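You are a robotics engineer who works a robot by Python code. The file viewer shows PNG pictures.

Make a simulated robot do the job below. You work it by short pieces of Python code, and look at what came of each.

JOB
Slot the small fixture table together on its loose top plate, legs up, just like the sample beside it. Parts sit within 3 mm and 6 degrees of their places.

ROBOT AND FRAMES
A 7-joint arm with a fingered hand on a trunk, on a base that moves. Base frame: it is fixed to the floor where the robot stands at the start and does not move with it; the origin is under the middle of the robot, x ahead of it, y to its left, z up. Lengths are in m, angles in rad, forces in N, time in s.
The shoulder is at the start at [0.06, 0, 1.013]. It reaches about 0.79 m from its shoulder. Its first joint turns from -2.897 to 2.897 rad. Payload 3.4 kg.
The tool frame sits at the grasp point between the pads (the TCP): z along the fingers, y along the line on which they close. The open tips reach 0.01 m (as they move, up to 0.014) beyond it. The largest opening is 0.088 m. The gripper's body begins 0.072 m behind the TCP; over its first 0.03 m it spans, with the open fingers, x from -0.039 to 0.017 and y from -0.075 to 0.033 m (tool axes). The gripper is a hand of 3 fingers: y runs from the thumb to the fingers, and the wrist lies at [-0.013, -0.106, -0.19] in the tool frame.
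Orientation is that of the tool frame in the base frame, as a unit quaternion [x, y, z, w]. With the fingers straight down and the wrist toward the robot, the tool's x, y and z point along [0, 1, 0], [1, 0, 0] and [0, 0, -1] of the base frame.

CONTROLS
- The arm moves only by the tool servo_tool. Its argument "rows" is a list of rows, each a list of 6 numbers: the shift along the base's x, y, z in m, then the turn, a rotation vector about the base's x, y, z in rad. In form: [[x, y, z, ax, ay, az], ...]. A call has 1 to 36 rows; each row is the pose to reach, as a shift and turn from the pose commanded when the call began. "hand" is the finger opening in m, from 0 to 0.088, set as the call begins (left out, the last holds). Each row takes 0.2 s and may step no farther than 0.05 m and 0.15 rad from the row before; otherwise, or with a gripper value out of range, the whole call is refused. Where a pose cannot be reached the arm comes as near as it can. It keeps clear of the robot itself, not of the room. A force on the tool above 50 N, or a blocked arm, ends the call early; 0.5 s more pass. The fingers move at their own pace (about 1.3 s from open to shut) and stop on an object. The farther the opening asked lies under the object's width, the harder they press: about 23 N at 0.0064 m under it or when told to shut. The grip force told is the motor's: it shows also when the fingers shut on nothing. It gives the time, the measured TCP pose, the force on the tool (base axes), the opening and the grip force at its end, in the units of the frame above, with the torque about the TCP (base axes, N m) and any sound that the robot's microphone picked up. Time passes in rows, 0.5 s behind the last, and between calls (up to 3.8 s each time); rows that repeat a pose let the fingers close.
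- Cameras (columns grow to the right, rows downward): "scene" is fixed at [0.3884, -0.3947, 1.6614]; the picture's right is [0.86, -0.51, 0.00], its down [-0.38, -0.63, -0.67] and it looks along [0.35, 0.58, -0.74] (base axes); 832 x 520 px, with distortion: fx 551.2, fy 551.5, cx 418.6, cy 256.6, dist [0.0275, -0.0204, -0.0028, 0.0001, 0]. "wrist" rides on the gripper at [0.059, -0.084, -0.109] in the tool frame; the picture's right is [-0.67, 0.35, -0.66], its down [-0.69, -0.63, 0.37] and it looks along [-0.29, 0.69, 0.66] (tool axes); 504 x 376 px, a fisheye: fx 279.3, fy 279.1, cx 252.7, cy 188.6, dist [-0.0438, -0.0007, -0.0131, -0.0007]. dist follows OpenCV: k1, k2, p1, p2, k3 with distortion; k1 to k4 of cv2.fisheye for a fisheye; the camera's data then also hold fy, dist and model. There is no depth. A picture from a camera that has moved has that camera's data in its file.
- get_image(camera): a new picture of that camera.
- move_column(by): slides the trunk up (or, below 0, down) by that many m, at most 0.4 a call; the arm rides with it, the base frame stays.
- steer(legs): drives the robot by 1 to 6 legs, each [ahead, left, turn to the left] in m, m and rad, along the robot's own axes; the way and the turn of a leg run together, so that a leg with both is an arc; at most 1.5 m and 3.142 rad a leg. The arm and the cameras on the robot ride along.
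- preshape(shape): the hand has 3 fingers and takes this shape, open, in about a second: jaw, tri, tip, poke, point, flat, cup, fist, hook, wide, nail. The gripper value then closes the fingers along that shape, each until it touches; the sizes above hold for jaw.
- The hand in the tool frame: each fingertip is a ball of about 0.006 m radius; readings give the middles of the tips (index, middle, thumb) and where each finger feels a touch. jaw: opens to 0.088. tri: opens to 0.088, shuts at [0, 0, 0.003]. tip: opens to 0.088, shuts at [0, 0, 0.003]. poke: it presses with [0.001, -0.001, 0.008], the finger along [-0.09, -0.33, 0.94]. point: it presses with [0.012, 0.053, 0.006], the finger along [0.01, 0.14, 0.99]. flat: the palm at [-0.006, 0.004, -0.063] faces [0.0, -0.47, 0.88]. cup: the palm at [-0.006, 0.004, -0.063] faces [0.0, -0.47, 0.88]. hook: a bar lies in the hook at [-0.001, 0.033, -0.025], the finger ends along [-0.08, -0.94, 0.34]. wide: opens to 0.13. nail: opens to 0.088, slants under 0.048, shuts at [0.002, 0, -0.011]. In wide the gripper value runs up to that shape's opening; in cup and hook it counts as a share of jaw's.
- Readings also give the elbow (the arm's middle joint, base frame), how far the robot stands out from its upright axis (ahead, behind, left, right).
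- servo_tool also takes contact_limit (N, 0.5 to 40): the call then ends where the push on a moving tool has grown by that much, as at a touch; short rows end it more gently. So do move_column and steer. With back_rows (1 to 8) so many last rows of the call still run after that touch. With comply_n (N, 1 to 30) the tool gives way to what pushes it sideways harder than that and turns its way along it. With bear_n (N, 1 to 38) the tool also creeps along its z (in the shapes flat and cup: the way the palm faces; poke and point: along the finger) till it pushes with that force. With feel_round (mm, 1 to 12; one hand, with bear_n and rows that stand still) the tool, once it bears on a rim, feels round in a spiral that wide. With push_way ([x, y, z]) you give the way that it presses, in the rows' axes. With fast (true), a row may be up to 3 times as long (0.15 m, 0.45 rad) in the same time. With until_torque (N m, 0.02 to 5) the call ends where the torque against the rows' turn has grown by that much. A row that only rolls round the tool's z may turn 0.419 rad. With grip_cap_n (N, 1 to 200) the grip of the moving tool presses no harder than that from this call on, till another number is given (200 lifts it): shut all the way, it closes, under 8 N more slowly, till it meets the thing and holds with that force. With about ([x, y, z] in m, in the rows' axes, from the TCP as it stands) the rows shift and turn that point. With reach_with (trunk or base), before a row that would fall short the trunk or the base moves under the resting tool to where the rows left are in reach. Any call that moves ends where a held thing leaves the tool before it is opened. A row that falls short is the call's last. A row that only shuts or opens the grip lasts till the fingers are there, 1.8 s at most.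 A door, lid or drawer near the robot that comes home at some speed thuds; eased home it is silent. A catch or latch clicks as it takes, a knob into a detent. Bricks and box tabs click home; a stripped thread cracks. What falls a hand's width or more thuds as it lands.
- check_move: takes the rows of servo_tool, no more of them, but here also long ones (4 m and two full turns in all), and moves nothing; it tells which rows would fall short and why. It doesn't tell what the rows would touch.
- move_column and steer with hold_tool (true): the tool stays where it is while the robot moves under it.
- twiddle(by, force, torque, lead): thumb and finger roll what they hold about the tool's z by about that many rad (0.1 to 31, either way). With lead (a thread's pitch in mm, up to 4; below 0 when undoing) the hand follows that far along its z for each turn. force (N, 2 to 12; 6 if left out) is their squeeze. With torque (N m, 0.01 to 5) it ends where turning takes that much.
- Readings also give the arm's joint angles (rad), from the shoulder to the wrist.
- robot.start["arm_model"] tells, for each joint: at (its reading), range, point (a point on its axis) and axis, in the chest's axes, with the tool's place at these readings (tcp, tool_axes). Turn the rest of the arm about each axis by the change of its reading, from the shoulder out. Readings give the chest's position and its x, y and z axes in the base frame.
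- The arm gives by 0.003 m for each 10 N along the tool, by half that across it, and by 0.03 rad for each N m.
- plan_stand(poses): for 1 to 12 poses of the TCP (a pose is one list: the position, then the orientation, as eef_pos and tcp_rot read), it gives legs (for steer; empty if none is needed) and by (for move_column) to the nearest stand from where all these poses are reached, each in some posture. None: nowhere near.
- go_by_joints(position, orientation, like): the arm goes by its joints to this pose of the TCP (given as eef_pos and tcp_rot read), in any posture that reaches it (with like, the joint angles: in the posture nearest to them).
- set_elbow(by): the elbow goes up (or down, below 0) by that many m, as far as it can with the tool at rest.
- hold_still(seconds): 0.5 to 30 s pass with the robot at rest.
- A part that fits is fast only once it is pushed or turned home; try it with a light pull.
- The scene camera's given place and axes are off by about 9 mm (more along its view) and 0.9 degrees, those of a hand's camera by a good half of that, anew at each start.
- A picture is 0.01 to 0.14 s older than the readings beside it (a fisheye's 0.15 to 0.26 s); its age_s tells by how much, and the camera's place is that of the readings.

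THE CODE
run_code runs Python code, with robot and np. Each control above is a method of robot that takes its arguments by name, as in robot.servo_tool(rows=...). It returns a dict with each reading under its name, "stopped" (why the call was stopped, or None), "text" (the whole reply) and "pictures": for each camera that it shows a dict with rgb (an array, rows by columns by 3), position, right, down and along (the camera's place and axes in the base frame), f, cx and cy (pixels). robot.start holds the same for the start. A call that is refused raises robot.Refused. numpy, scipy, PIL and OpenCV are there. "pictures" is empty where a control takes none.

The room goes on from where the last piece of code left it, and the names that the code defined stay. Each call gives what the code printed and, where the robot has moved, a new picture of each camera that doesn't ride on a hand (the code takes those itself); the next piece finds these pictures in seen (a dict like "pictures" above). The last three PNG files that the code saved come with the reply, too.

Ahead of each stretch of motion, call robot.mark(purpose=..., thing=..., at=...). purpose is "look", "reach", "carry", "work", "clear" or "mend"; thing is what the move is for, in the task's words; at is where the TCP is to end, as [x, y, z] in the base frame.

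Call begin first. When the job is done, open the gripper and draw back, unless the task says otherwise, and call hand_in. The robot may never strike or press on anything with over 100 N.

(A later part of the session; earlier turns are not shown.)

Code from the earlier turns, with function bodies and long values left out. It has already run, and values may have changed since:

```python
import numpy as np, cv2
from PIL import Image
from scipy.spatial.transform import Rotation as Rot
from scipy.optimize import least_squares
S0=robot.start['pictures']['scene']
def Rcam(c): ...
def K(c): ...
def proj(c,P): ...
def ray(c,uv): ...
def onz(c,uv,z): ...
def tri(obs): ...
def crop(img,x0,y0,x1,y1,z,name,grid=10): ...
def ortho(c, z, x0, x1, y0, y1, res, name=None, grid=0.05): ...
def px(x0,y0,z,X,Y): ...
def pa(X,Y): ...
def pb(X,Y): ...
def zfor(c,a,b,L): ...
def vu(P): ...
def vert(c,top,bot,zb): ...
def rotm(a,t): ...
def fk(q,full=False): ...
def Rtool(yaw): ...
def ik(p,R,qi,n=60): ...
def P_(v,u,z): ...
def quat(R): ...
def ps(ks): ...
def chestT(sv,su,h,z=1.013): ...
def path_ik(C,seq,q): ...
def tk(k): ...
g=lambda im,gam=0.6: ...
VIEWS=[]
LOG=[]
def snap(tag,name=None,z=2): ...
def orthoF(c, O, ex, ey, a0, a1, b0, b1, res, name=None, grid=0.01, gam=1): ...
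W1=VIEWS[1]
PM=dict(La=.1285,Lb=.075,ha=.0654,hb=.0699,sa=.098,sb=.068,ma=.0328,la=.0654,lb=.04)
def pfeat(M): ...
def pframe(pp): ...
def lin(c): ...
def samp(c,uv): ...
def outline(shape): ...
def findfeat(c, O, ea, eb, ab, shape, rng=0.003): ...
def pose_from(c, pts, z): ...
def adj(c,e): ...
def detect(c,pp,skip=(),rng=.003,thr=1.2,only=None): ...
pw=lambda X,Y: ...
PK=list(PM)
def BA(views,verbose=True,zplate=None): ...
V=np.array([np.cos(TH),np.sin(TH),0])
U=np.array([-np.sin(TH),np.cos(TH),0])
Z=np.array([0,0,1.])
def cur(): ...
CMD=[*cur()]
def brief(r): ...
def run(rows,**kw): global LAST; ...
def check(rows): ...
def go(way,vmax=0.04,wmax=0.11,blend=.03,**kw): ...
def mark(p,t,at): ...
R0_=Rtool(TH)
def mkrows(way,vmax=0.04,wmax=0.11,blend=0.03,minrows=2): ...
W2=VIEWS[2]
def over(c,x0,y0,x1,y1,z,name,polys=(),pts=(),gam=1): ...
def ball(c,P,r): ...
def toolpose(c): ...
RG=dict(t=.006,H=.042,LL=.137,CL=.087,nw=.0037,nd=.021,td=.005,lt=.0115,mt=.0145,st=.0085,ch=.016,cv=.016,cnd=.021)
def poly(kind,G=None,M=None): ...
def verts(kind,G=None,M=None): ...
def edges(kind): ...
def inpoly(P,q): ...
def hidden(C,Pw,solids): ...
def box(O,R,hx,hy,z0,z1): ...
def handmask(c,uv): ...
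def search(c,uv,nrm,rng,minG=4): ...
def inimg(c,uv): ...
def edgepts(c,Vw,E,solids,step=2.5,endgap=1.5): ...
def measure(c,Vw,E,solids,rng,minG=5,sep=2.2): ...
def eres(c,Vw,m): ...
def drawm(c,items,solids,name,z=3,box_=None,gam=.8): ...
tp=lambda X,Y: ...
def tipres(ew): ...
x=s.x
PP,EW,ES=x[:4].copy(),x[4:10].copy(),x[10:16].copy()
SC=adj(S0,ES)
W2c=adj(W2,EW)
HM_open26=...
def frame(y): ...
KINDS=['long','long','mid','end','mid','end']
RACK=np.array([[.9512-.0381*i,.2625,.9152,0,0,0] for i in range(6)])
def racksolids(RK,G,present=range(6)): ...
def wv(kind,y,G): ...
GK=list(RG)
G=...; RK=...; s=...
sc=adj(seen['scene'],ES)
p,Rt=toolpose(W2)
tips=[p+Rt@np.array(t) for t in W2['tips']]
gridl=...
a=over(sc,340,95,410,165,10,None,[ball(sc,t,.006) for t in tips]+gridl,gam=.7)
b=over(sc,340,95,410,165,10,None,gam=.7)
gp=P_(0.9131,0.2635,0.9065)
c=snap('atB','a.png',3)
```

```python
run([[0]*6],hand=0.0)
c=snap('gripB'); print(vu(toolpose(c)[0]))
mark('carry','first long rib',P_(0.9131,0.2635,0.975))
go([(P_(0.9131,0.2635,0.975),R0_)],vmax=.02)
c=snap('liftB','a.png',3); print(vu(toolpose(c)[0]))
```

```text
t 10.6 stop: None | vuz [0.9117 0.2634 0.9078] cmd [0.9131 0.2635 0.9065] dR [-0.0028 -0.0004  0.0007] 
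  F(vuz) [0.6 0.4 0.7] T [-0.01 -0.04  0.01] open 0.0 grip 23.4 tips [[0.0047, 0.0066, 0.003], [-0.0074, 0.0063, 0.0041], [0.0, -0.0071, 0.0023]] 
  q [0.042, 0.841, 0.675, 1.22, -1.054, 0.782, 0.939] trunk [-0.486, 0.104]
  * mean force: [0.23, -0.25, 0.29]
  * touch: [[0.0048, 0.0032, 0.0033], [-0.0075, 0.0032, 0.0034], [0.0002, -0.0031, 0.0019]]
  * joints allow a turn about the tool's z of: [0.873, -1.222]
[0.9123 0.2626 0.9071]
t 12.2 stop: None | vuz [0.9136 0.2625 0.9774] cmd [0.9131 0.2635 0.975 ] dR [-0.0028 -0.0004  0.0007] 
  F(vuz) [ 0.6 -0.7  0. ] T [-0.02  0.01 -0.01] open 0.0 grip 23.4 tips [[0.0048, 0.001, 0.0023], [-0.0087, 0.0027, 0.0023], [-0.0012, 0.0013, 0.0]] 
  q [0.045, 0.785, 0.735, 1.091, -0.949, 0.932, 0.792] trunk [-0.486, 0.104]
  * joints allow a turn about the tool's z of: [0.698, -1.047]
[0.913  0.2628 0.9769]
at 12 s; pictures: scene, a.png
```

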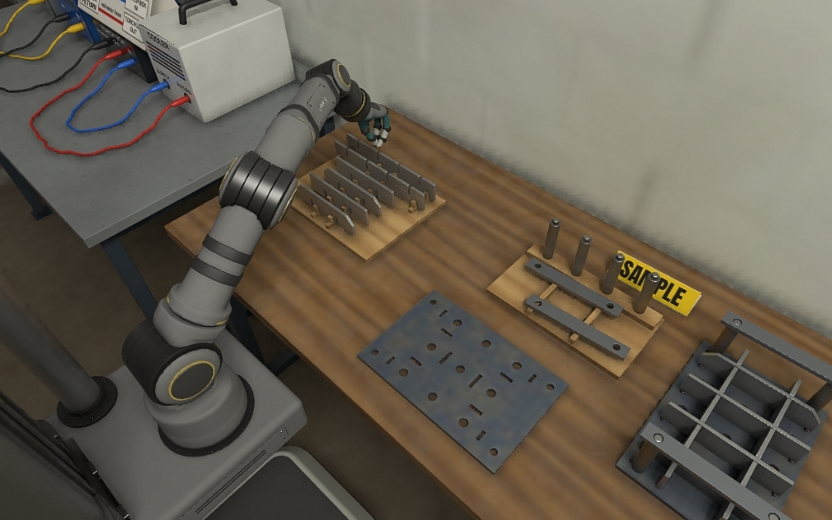

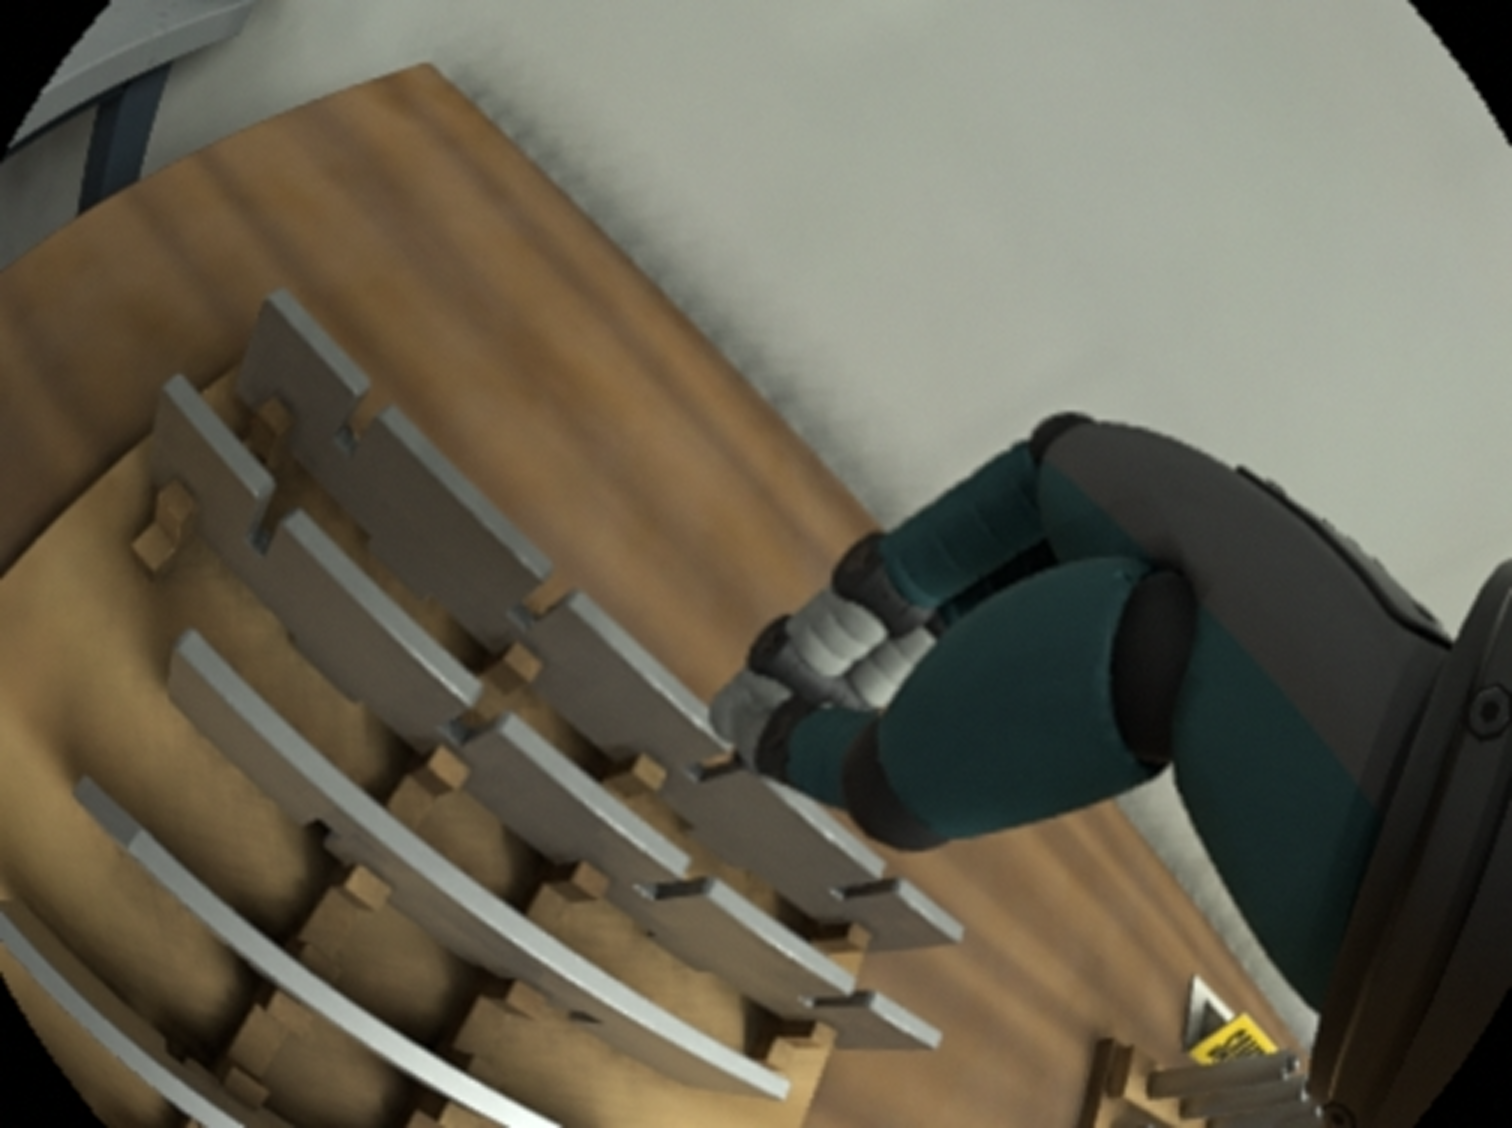

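```python
print([ (i,c['tag']) for i,c in enumerate(VIEWS)])
def fitrib(c,kind,y0,solids_other=(),rngs=(4,3,2,1.5),sig=(.004,.004,.004,.03,.05,.03),G=None):
    G=G or RG; y=np.array(y0,float); y0=y.copy(); E=edges(kind)
    for rng in rngs:
        sol=list(solids_other)+[(poly(kind,G),G['t'],*frame(y))]; m=measure(c,wv(kind,y,G),E,sol,rng)
        s=least_squares(lambda x:np.r_[eres(c,wv(kind,x,G),m)/.3,(x-y0)/sig],y,x_scale=.001,loss='cauchy'); y=s.x
    return y,np.sqrt(np.diag(np.linalg.inv(s.jac.T@s.jac))),len(m['w']),np.median(np.abs(s.fun[:-6]))*.3
for c in VIEWS[2:]:
    c['mask']=HM_open26; cc=adj(c,EW)
    for i in(0,1,2): print(c['tag'],i,*fitrib(cc,KINDS[i],RK[i],racksolids(RK,RG,[j for j in range(6) if j!=i]))[::3])
ims=[cv2.resize(g(c['rgb'],.7)[160:310,200:350],None,fx=4.5,fy=4.5,interpolation=cv2.INTER_CUBIC) for c in VIEWS[3:5]]
Image.fromarray(np.hstack(ims)).save('a.png')
print(LOG[-2]['text'])
```

```text
[(0, 'start'), (1, 'stand1'), (2, 'hovB'), (3, 'atB'), (4, 'gripB'), (5, 'liftB')]
hovB 0 [ 0.9506  0.2632  0.9171  0.0022 -0.0028 -0.0008] 0.13487286041836608
hovB 1 [ 0.9128  0.2632  0.9172  0.0012 -0.0048 -0.0013] 0.13659021288722373
hovB 2 [ 0.8758  0.2627  0.9151  0.0007  0.0006 -0.002 ] 0.13406558281268
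atB 0 [ 0.9499  0.264   0.9191  0.0013 -0.0078 -0.0021] 0.16557220751809906
atB 1 [ 0.9124  0.2639  0.914   0.0018 -0.0036 -0.0023] 0.13303057429888274
atB 2 [ 0.8751  0.2634  0.9127  0.003  -0.0004 -0.0023] 0.13048043495619369
gripB 0 [ 0.949   0.2652  0.9163  0.0017 -0.0163 -0.    ] 0.13413517199837988
gripB 1 [ 0.9113  0.2655  0.916   0.0018 -0.0028  0.0024] 0.11923298514187625
gripB 2 [ 0.8743  0.2645  0.9149  0.0038 -0.001  -0.0003] 0.11263211672185922
liftB 0 [ 0.9493  0.2653  0.9192  0.0027 -0.0055 -0.0017] 0.13213295185576332
liftB 1 [ 0.9114  0.2617  0.9188  0.0004 -0.0045 -0.0023] 0.1221454526002868
liftB 2 [ 0.8747  0.2649  0.9162 -0.005   0.0013 -0.0045] 0.13904328115614262
time: 10.6
eef_pos: [0.8105, 0.4937, 0.9078]
tcp_rot: [0.607, 0.795, -0.001, 0.001]
force: [0.5, 0.5, 0.7]
mean force: [0.23, -0.25, 0.29]
wrist_torque: [0.0, -0.04, 0.01]
opening: 0.0
grasp_force: 23.4
shape: jaw
fingertips: [[0.0047, 0.0066, 0.003], [-0.0074, 0.0063, 0.0041], [0.0, -0.0071, 0.0023]]
touch: [[0.0048, 0.0032, 0.0033], [-0.0075, 0.0032, 0.0034], [0.0002, -0.0031, 0.0019]]
joint angles: [0.042, 0.841, 0.675, 1.22, -1.054, 0.782, 0.939]
elbow: [0.5145, 0.2255, 1.1663]
joints allow a turn about the tool's z of: [0.873, -1.222]
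trunk travel left (down, up): [-0.486, 0.104]
robot x, y, heading: [0.2521, 0.1351, 0.286]
stands out: [0.676, 0.278, 0.282, 0.249]
chest position: [0.2537, 0.136, 1.0138]
chest axes: [[0.9601, 0.2797, -0.0002], [-0.2797, 0.9601, -0.0009], [0.0, 0.0009, 1.0]]
at 12 s; pictures: a.png
```

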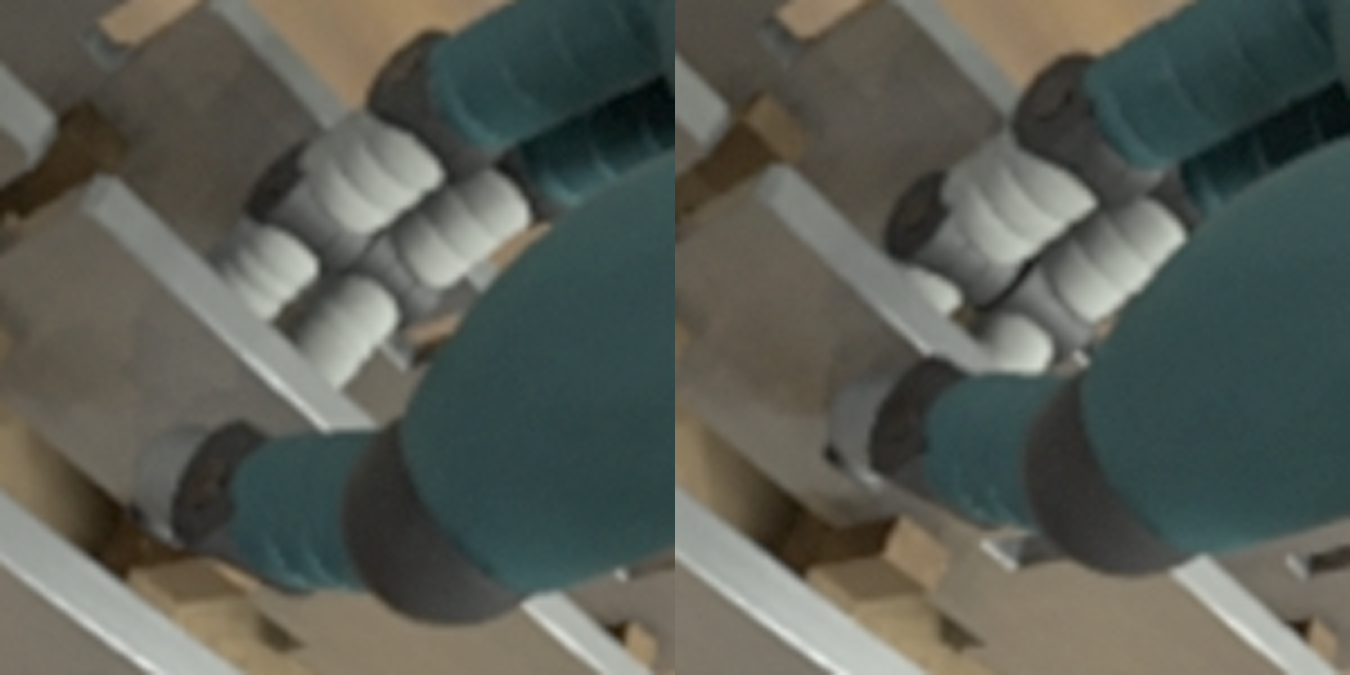

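```python
gp=P_(0.9118,0.263,0.903)
mark('mend','first long rib',gp)
go([(P_(0.9118,0.263,0.935),R0_),(gp,R0_)],vmax=.015,hand=0.010,contact_limit=4)
c=snap('atB2'); print(vu(toolpose(c)[0]))
run([[*(V*.0007),0,0,0]],hand=0.0)
c=snap('gripB2'); print(vu(toolpose(c)[0]))
run([[0,0,z,0,0,0] for z in(.001,.002,.004,.005,.005,.005,.005)])
c=snap('liftB2','a.png',3); print(vu(toolpose(c)[0]))
for c in VIEWS[-3:]:
    c['mask']=HM_open26; cc=adj(c,EW)
    for i in(0,1,2): print(c['tag'],i,*fitrib(cc,KINDS[i],RK[i]+[-.001,0,0,0,0,0],racksolids(RK,RG,[j for j in range(6) if j!=i]),rngs=(7,5,4,3,2,1.5))[::3])
```

```text
t 15.6 stop: None | vuz [0.9131 0.2607 0.904 ] cmd [0.9118 0.263  0.903 ] dR [-0.0028 -0.0004  0.0007] 
  F(vuz) [-0.4  0.2  0.2] T [-0.01 -0.01 -0.02] open 0.0091 grip 0.1 tips [[0.0046, 0.0112, 0.0021], [-0.0095, 0.0111, 0.0033], [-0.0003, -0.012, 0.0027]] 
  q [0.047, 0.841, 0.674, 1.23, -1.059, 0.773, 0.946] trunk [-0.486, 0.104]
  * joints allow a turn about the tool's z of: [0.873, -1.222]
[0.9132 0.2615 0.903 ]
t 17.4 stop: None | vuz [0.9149 0.2616 0.9023] cmd [0.9125 0.263  0.903 ] dR [-0.0052 -0.0036  0.0007] 
  F(vuz) [ 0.1 -1.6  0. ] T [-0.01 -0.02 -0.02] open 0.0008 grip 22.8 tips [[0.0045, 0.0073, 0.0028], [-0.0085, 0.0068, 0.0029], [0.0, -0.0063, 0.0018]] 
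  q [0.042, 0.846, 0.67, 1.223, -1.061, 0.775, 0.946] trunk [-0.486, 0.104]
  * touch: [[0.0053, 0.0023, 0.0027], [-0.0088, 0.0034, 0.0035], [0.0, -0.0028, 0.0026]]
  * joints allow a turn about the tool's z of: [0.873, -1.222]
[0.9139 0.262  0.903 ]
t 18.8 stop: None | vuz [0.9142 0.2636 0.9059] cmd [0.9125 0.263  0.908 ] dR [-0.0068 -0.0023  0.0023] 
  F(vuz) [ 0.6  0.2 -6.2] T [-0.01 -0.02  0.02] open 0.0008 grip 22.9 tips [[0.0045, 0.0073, 0.0028], [-0.0085, 0.0068, 0.0029], [0.0, -0.0063, 0.0018]] 
  q [0.04, 0.845, 0.674, 1.215, -1.054, 0.784, 0.937] trunk [-0.486, 0.104]
  * mean force: [0.14, 0.18, -5.41]
  * touch: [[0.0044, 0.0027, 0.0026], [-0.0096, 0.0039, 0.0023], [-0.0004, -0.0028, 0.0022]]
  * joints allow a turn about the tool's z of: [0.873, -1.222]
[0.9133 0.2623 0.9056]
atB2 0 [ 0.9502  0.2646  0.9127  0.0003 -0.0179 -0.0028] 0.1290542235651175
atB2 1 [ 0.9124  0.261   0.9125  0.0002 -0.0024 -0.0032] 0.12099437210439554
atB2 2 [ 0.8755  0.2641  0.9114  0.0025  0.001  -0.0029] 0.11156667899746602
gripB2 0 [ 0.9498  0.2653  0.9163  0.0012 -0.0187 -0.0014] 0.1335992557020961
gripB2 1 [ 0.914   0.2616  0.9162  0.0015  0.0431 -0.0007] 0.13800933063363932
gripB2 2 [ 0.8752  0.2646  0.915   0.0029  0.0004 -0.0012] 0.10714843929586229
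liftB2 0 [ 0.9495  0.2636  0.9157 -0.0013 -0.0147 -0.0016] 0.12265948598273096
liftB2 1 [ 0.9135  0.2617  0.9183  0.0197  0.0406 -0.0004] 0.1455063197662197
liftB2 2 [ 0.8748  0.263   0.9141 -0.0008 -0.0001 -0.0025] 0.11398630087592698
at 19 s; pictures: scene, a.png
```

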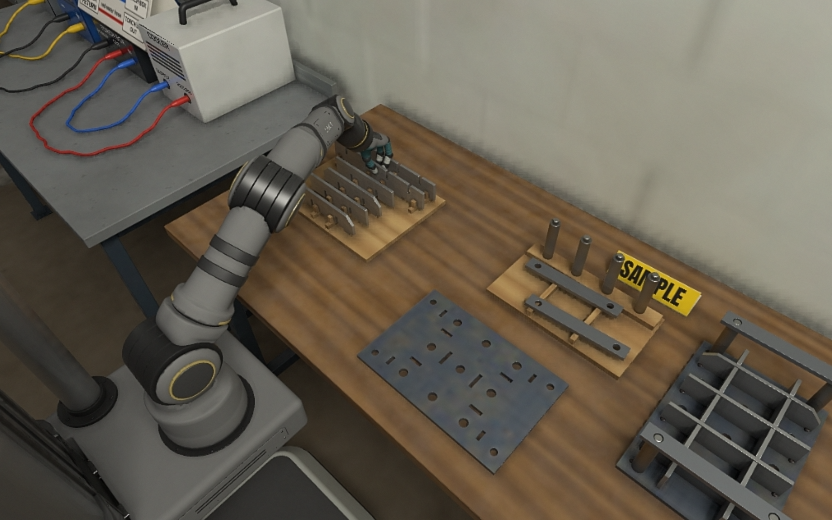

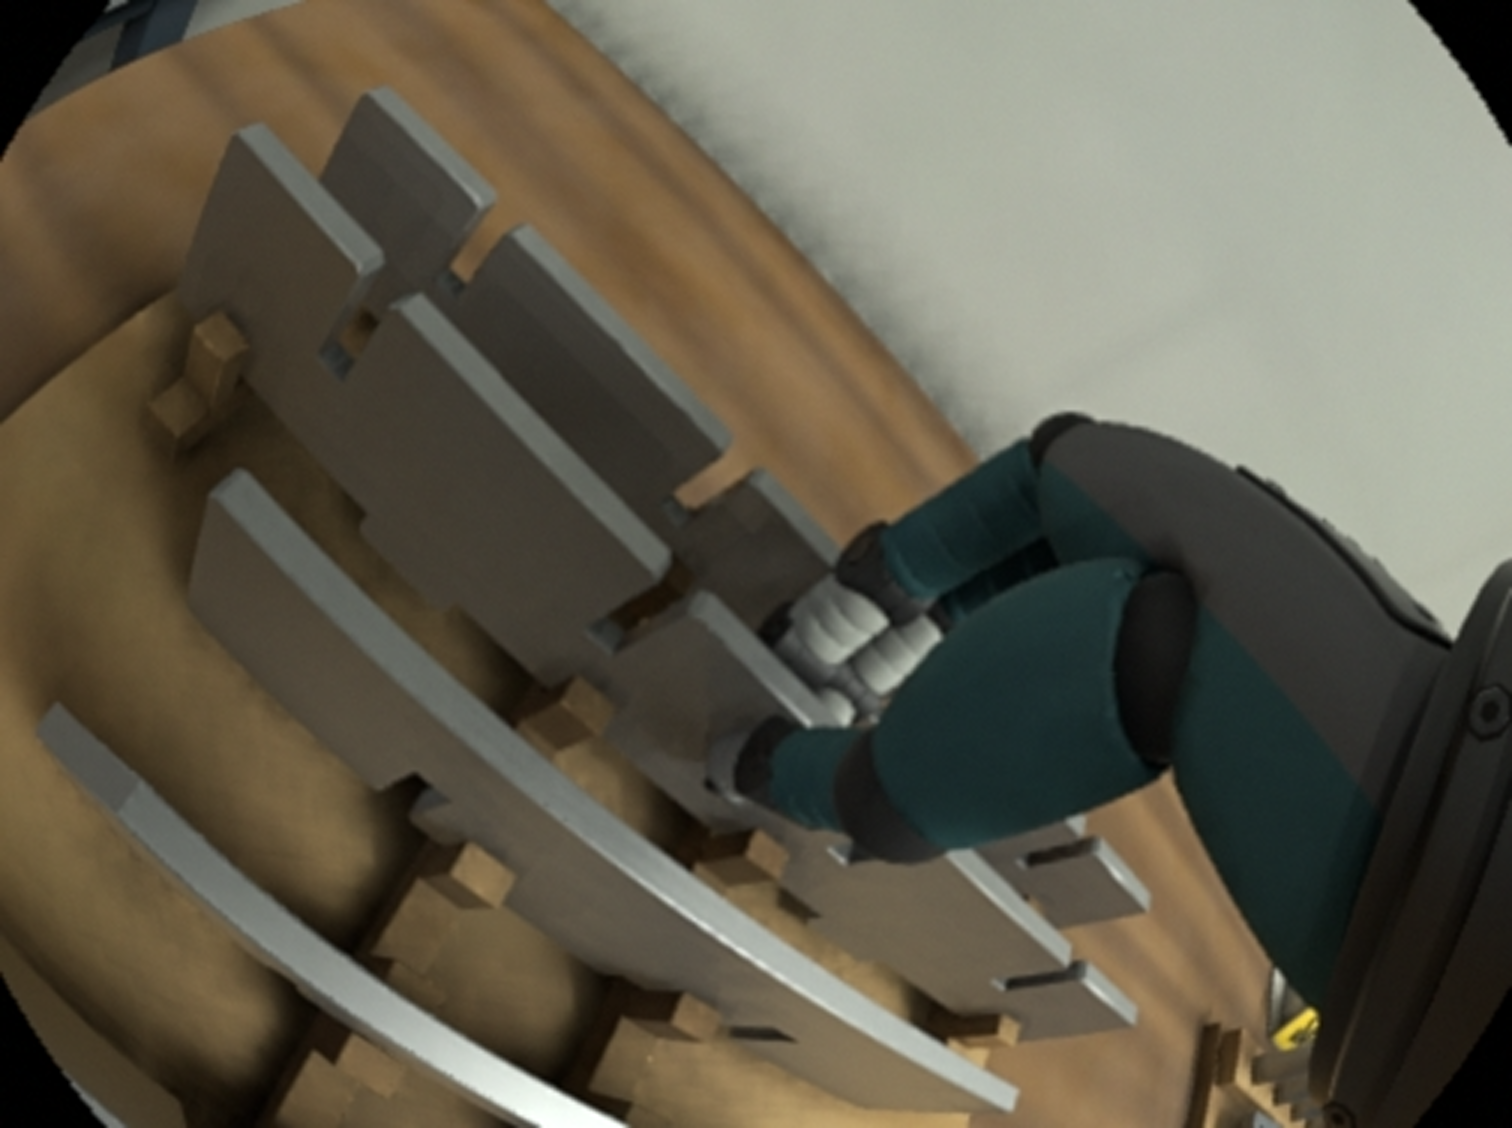

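```python
c=snap('liftB2b'); print(vu(toolpose(c)[0]))
def intool(c,y):
    p,Rt=toolpose(c); O,R=frame(y); Rn=Rt@np.diag([1,-1,-1.]); return Rt.T@(O-p), Rot.from_matrix(Rn.T@R).as_rotvec()
for c in VIEWS[-3:]:
    c['mask']=HM_open26; cc=adj(c,EW)
    y=fitrib(cc,'long',[0.9135,0.2617,0.9173,0.01,0.04,0],racksolids(RK,RG,[0,2,3,4,5]),rngs=(6,4,3,2,1.5))[0]; print(c['tag'],y,intool(c,y))
drawm(cc,[(wv('long',y,RG),edges('long'))],racksolids(RK,RG,[0,2,3,4,5])+[(poly('long'),RG['t'],*frame(y))],'a.png',4,(40,20,400,376))
```

```text
[0.9133 0.2623 0.9056]
gripB2 [ 0.914   0.2616  0.9162  0.0015  0.0431 -0.0007] (array([-0.0005,  0.0001, -0.0132]), array([ 0.0426, -0.0053,  0.0004]))
liftB2 [ 0.9135  0.2617  0.9183  0.0197  0.0406 -0.0004] (array([-0.0006,  0.0001, -0.0127]), array([ 0.0405, -0.0255,  0.0017]))
liftB2b [ 0.9134  0.2617  0.9184  0.0199  0.0404 -0.0003] (array([-0.0007,  0.0001, -0.0127]), array([ 0.0402, -0.0257,  0.0018]))
at 19 s; pictures: a.png
```

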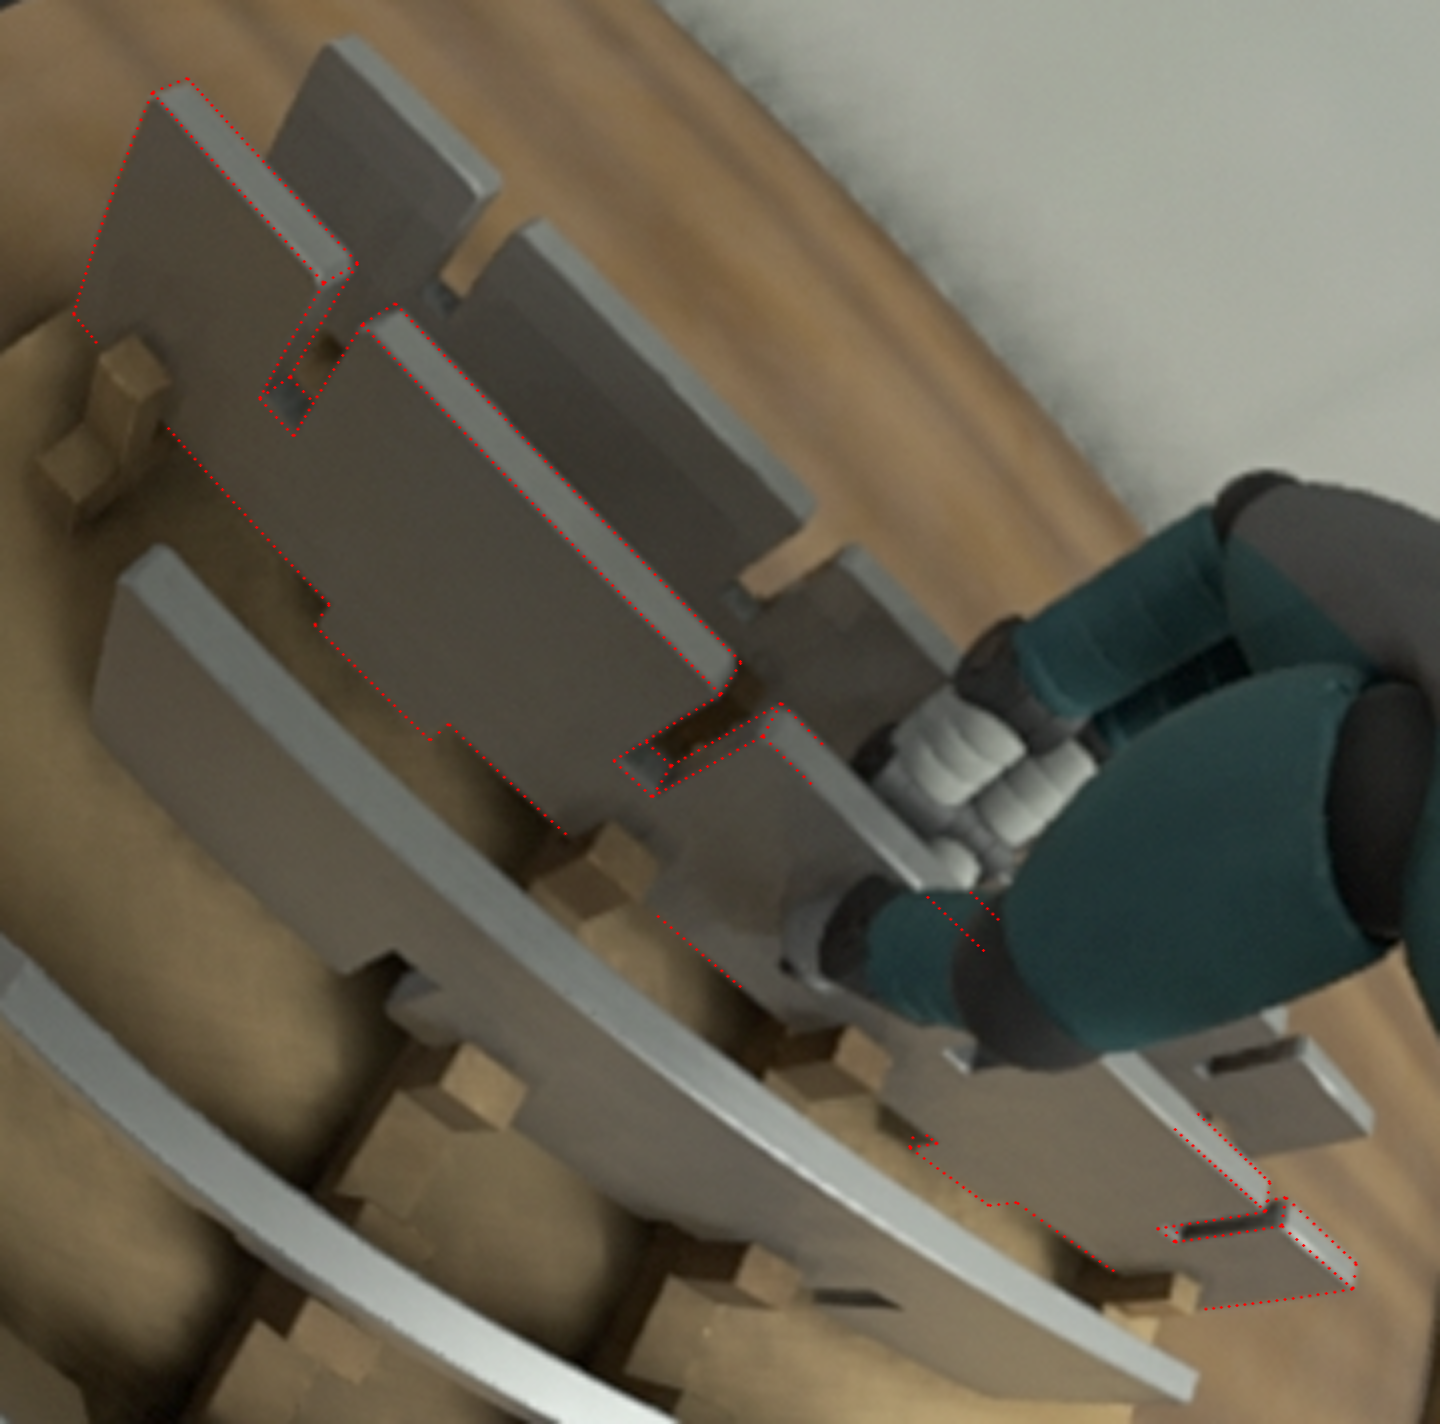

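```python
HM_shut=[[(252,212),(262,198),(280,182),(300,160),(355,135),(415,152),(504,185),(504,376),(430,376),(388,266),(315,284),(296,290),(274,282),(250,272),(232,262),(234,244),(255,236),(272,240)]]
def y_from_tool(c,it):
    p,Rt=toolpose(c); O=p+Rt@it[0]; R=Rt@np.diag([1,-1,-1.])@Rot.from_rotvec(it[1]).as_matrix(); rv=Rot.from_matrix(R@np.c_[U,-V,Z].T).as_rotvec(); return np.r_[vu(O),rv@V,rv@U,rv[2]]
INH=intool(c,y)
def track(c,kind,sol=(),rngs=(8,6,4,3,2,1.5),name=None):
    global INH
    c['mask']=HM_shut; cc=adj(c,EW); y,sd,n,med=fitrib(cc,kind,y_from_tool(c,INH),sol,rngs=rngs); INH=intool(c,y); c['y']=y; c['inh']=INH
    print(c['tag'],'rib',y,'| in tool',INH[0]*1000,INH[1],'n',n,'med %.2f'%med)
    if name: drawm(cc,[(wv(kind,y,RG),edges(kind))],list(sol)+[(poly(kind),RG['t'],*frame(y))],name,3)
    return y
mark('carry','first long rib',P_(0.9125,0.263,0.975))
run([[0,0,z,0,0,0] for z in(.001,.003,.005,.007,.009,.010)])
c=snap('liftB3'); y=track(c,'long',racksolids(RK,RG,[0,2,3,4,5]),name='a.png')
```

```text
t 20.8 stop: None | vuz [0.9137 0.2635 0.9178] cmd [0.9125 0.263  0.918 ] dR [-0.0068 -0.0023  0.0023] 
  F(vuz) [ 1.  -0.3 -5.6] T [-0.03 -0.03  0.01] open 0.0007 grip 23.2 tips [[0.0045, 0.0073, 0.0028], [-0.0085, 0.0068, 0.0029], [0.0, -0.0063, 0.0018]] 
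  q [0.045, 0.827, 0.686, 1.204, -1.033, 0.806, 0.915] trunk [-0.486, 0.104]
  * touch: [[0.0044, 0.003, 0.0028], [-0.0087, 0.0033, 0.0027], [0.0001, -0.0024, 0.0011]]
  * joints allow a turn about the tool's z of: [0.873, -1.222]
liftB3 rib [0.9132 0.2633 0.9325 0.0178 0.0317 0.0032] | in tool [ -0.6355  -0.0046 -12.7406] [ 0.0321 -0.0215  0.0033] n 530 med 0.15
at 21 s; pictures: scene, a.png
```

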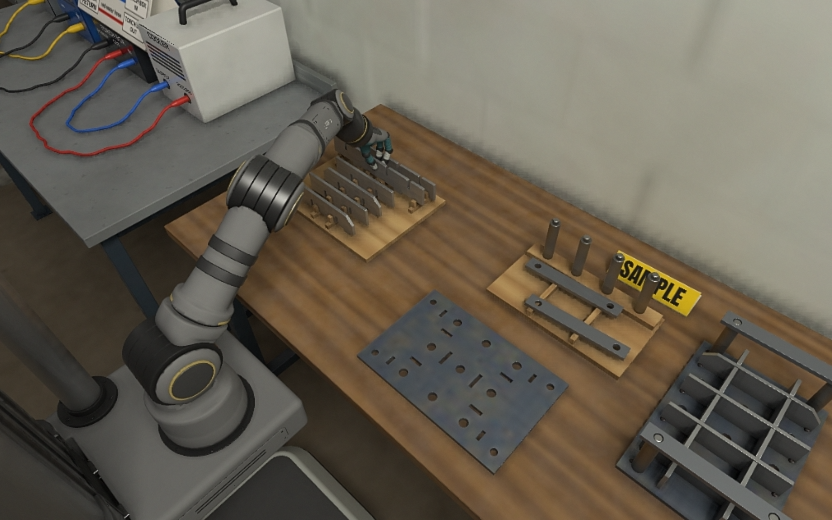

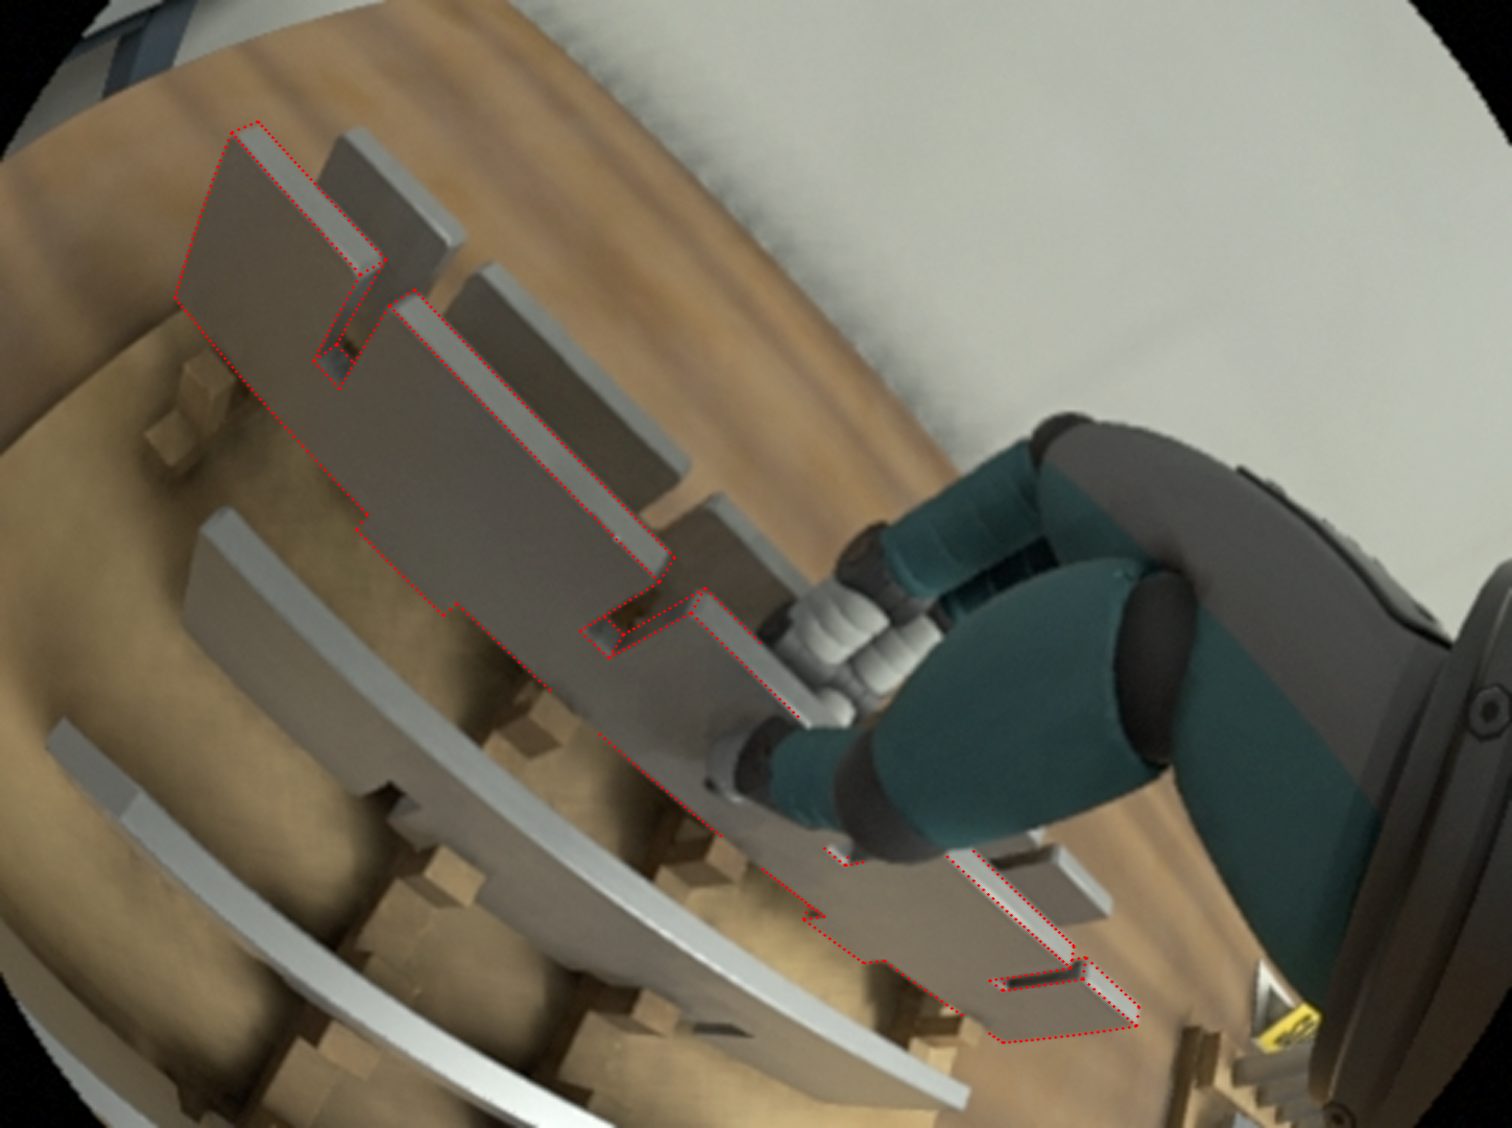

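```python
def tool_for(Om,Rm,Od,Rd):
    # commanded tool pose that takes a held frame (Om,Rm) to (Od,Rd)
    D=Rd@Rm.T; return Od+D@(CMD[0]-Om), D@CMD[1]
pc=vu(PP[:3]); print(pc)
yd=[pc[0]+PM['lb'],pc[1],PP[2]+RG['H']+RG['td']+.010,0,0,0]
pt,Rt=tool_for(*frame(y),*frame(yd)); print(vu(pt))
mark('carry','first long rib',pt)
rows=mkrows([(P_(0.9125,0.263,0.985),CMD[1]),(P_(0.76,-0.07,0.975),Rt),(pt+Z*.025,Rt),(pt,Rt)],vmax=.026,blend=.03); print(len(rows)); r=check(rows)
if 'every row' in r['text']:
    run(rows); c=snap('hovP1'); y=track(c,'long',name='a.png')
```

```text
[ 0.6717 -0.1838  0.8597]
[ 0.7114 -0.1844  0.905 ]
25
check: every row is in reach | fingertips at the last pose, as now bent (base frame): [[0.74, 0.015, 0.902], [0.745, 0.002, 0.903], [0.73, 0.007, 0.903]]
t 27.1 stop: None | vuz [ 0.7111 -0.186   0.9056] cmd [ 0.7114 -0.1844  0.905 ] dR [-0.0007 -0.0002  0.0011] 
  F(vuz) [-0.1  0.4 -6.2] T [ 0.02  0.03 -0.02] open 0.0001 grip 22.7 tips [[0.0045, 0.0073, 0.0028], [-0.0085, 0.0068, 0.0029], [0.0, -0.0063, 0.0018]] 
  q [1.854, 0.62, 1.258, 1.972, -0.316, 0.429, -0.559] trunk [-0.486, 0.104]
  * touch: [[0.0047, 0.0028, 0.0036], [-0.0094, 0.0022, 0.0034], [0.0002, -0.0031, 0.0033]]
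  * joints allow a turn about the tool's z of: [0.524, -2.618]
hovP1 rib [ 0.711  -0.1864  0.9178  0.0087  0.0112  0.0049] | in tool [ -0.9177  -0.0041 -12.2251] [ 0.0443 -0.0275  0.009 ] n 507 med 0.15
at 27 s; pictures: scene, a.png
```

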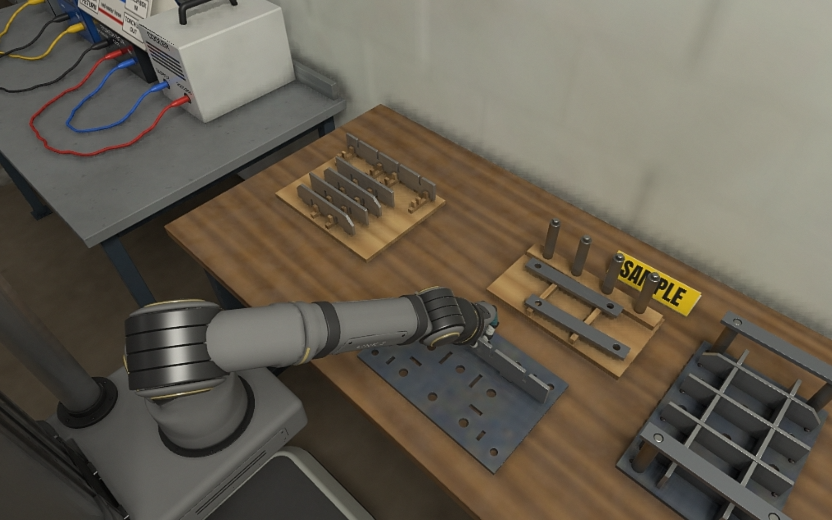

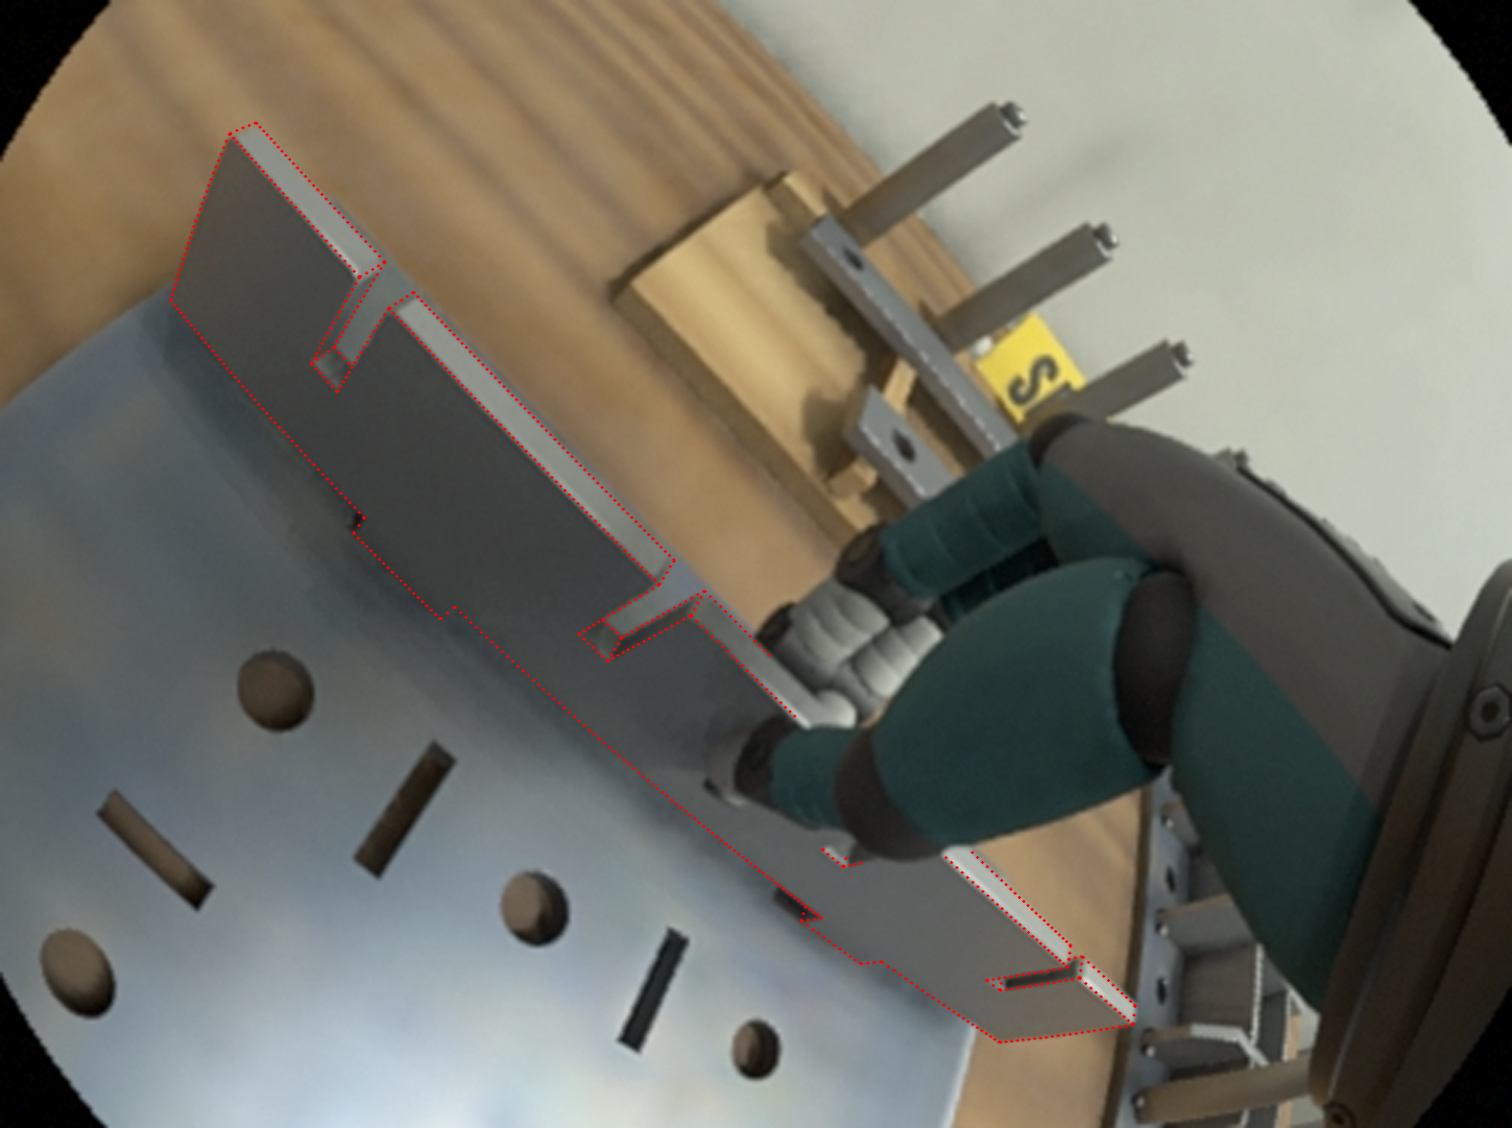

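```python
PS=dict(Lr=.0061,hr=.0079,sw=.0033,sl=.0092,ll=.0123,ml=.0153,A=.149,B=.0995)
def plate_pts(M=None,S=None):
    M=M or PM; S=S or PS; P=[];T=[];Kk=[]
    def circ(k,c,r,n):
        t=np.linspace(0,2*np.pi,n,endpoint=False); P.append(np.c_[c[0]+r*np.cos(t),c[1]+r*np.sin(t)]); T.append(np.c_[-np.sin(t),np.cos(t)]); Kk.extend([k]*n)
    def rect(k,c,a,b,na,nb,gap=.0014):
        for s in(1,-1):
            t=np.linspace(-1,1,nb)*(b-gap); P.append(np.c_[np.full(nb,c[0]+s*a),c[1]+t]); T.append(np.tile([0,s],(nb,1))); Kk.extend([k]*nb)
            t=np.linspace(-1,1,na)*(a-gap); P.append(np.c_[c[0]+t,np.full(na,c[1]+s*b)]); T.append(np.tile([-s,0],(na,1))); Kk.extend([k]*na)
    for k,(ab,sh) in pfeat(M).items():
        if k[0]=='L': circ(k,ab,S['Lr'],20)
        elif k[0]=='h': circ(k,ab,S['hr'],24)
        elif k[0]=='s': rect(k,ab,S['sw'],S['sl'],3,8)
        elif k[0]=='l': rect(k,ab,S['ll'],S['sw'],10,3)
        else: rect(k,ab,S['sw'],S['ml'],3,12)
    rect('out',(0,0),S['A'],S['B'],50,34,.004)
    P=np.concatenate(P);T=np.concatenate(T).astype(float); return np.c_[P[:,0],-P[:,1],np.zeros(len(P))],np.c_[T[:,0],-T[:,1],np.zeros(len(P))],np.array(Kk)
def pw_(yp,M=None,S=None):
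    O,R=frame(yp); P,T,Kk=plate_pts(M,S); return O+P@R.T,T@R.T,Kk
def pmeasure(c,yp,solids,rng,M=None,S=None,outer=False):
    Pw,Tw,Kk=pw_(yp,M,S); uv=proj(c,Pw); tg=proj(c,Pw+Tw*1e-4)-uv; sc=np.linalg.norm(tg,axis=1); tg/=sc[:,None]; n=np.c_[-tg[:,1],tg[:,0]]
    ok=inimg(c,uv)&(((Pw-c['position'])@c['along'])>0)
    for d in([0,0,0],[.0015,0,0],[-.0015,0,0],[0,.0015,0],[0,-.0015,0]): ok&=~hidden(c['position'],Pw+d+Z*.0003,solids)
    if not outer: ok&=Kk!='out'
    idx=np.where(ok)[0]; off,Gm=search(c,uv[idx],n[idx],rng); k=Gm>5
    return dict(idx=idx[k],obs=(uv[idx]+off[:,None]*n[idx])[k],n=n[idx][k],w=np.minimum(1,Gm[k]/20))
def pres(c,yp,m,M=None,S=None): return ((proj(c,pw_(yp,M,S)[0][m['idx']])-m['obs'])*m['n']).sum(1)*m['w']
YP=np.r_[pc,0,0,0]
def fitplate(c,solids,y0=None,rngs=(5,4,3,2,1.5),sig=(.003,.003,.002,.003,.003,.01),outer=False):
    y=np.array(YP if y0 is None else y0,float); y0=y.copy()
    for rng in rngs:
        m=pmeasure(c,y,solids,rng,outer=outer); s=least_squares(lambda x:np.r_[pres(c,x,m)/.3,(x-y0)/sig],y,x_scale=.001,loss='cauchy'); y=s.x
    return y,np.sqrt(np.diag(np.linalg.inv(s.jac.T@s.jac))),m,np.median(np.abs(s.fun[:-6]))*.3
def sol_(kind,y): return (poly(kind),RG['t'],*frame(y))
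c=VIEWS[-1]; cc=adj(c,EW); yp,sd,m,med=fitplate(cc,[sol_('long',y)]); print(yp,sd,len(m['w']),med)
# refine sizes with this picture, the first plate picture and the scene
W1['mask']=[[(260,175),(300,150),(355,135),(504,180),(504,376),(430,376),(388,266),(300,312),(250,338),(205,345),(197,320),(222,290),(270,270),(290,235),(306,205),(280,210)]]
cams=[cc,adj(W1,EW),SC]; sols=[[sol_('long',y)],[],[]]; ys=[yp]+[fitplate(cams[i],[],rngs=(2,1.5,1.2))[0] for i in(1,2)]; SK=list(PS); M=dict(PM); S=dict(PS)
for it in range(3):
    ms=[pmeasure(cams[i],ys[i],sols[i],1.5 if i<2 else 1.0,M,S,outer=True) for i in range(3)]
    def r_(x):
        M=dict(zip(PK,x[18:27])); S=dict(zip(SK,x[27:]))
        return np.concatenate([pres(cams[i],x[6*i:6*i+6],ms[i],M,S)/.3 for i in range(3)]+[(x[:18]-np.tile(YP,3))/np.tile([.002,.002,.001,.003,.003,.005],3),(x[18:27]-[PM[k] for k in PK])/.001,(x[27:]-[PS[k] for k in SK])/.001])
    s=least_squares(r_,np.r_[np.ravel(ys),[M[k] for k in PK],[S[k] for k in SK]],x_scale=.001,loss='cauchy',max_nfev=20); ys=s.x[:18].reshape(3,6); M=dict(zip(PK,s.x[18:27])); S=dict(zip(SK,s.x[27:]))
print(ys); print({k:round(float(v)*1000,2) for k,v in {**M,**S}.items()})
O,R=frame(yp); o=orthoF(cc,O,-R[:,0],-R[:,1],-.1,.1,-.085,.055,.00015,'a.png',gam=.7)
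O,R=frame(y); o=orthoF(cc,O+R[:,1]*.003,-R[:,0],R[:,2],-.145,.145,-.06,.01,.0002,'b.png',gam=.6)
```

```text
[ 0.6765 -0.1828  0.8581 -0.0044  0.0017 -0.0028] [0.0001 0.0001 0.0001 0.0019 0.0036 0.0007] 185 0.2589229886982315
[[ 0.6763 -0.1827  0.8586  0.0004 -0.0039 -0.0021]
 [ 0.6706 -0.1835  0.8593  0.0032 -0.0026 -0.0018]
 [ 0.6717 -0.1838  0.8597  0.0008 -0.005  -0.0028]]
{'La': 128.73, 'Lb': 74.36, 'ha': 65.38, 'hb': 69.41, 'sa': 98.11, 'sb': 67.46, 'ma': 32.71, 'la': 65.38, 'lb': 39.64, 'Lr': 5.86, 'hr': 7.65, 'sw': 3.04, 'sl': 8.95, 'll': 11.96, 'ml': 14.93, 'A': 148.6, 'B': 99.25}
at 27 s; pictures: a.png, b.png
```

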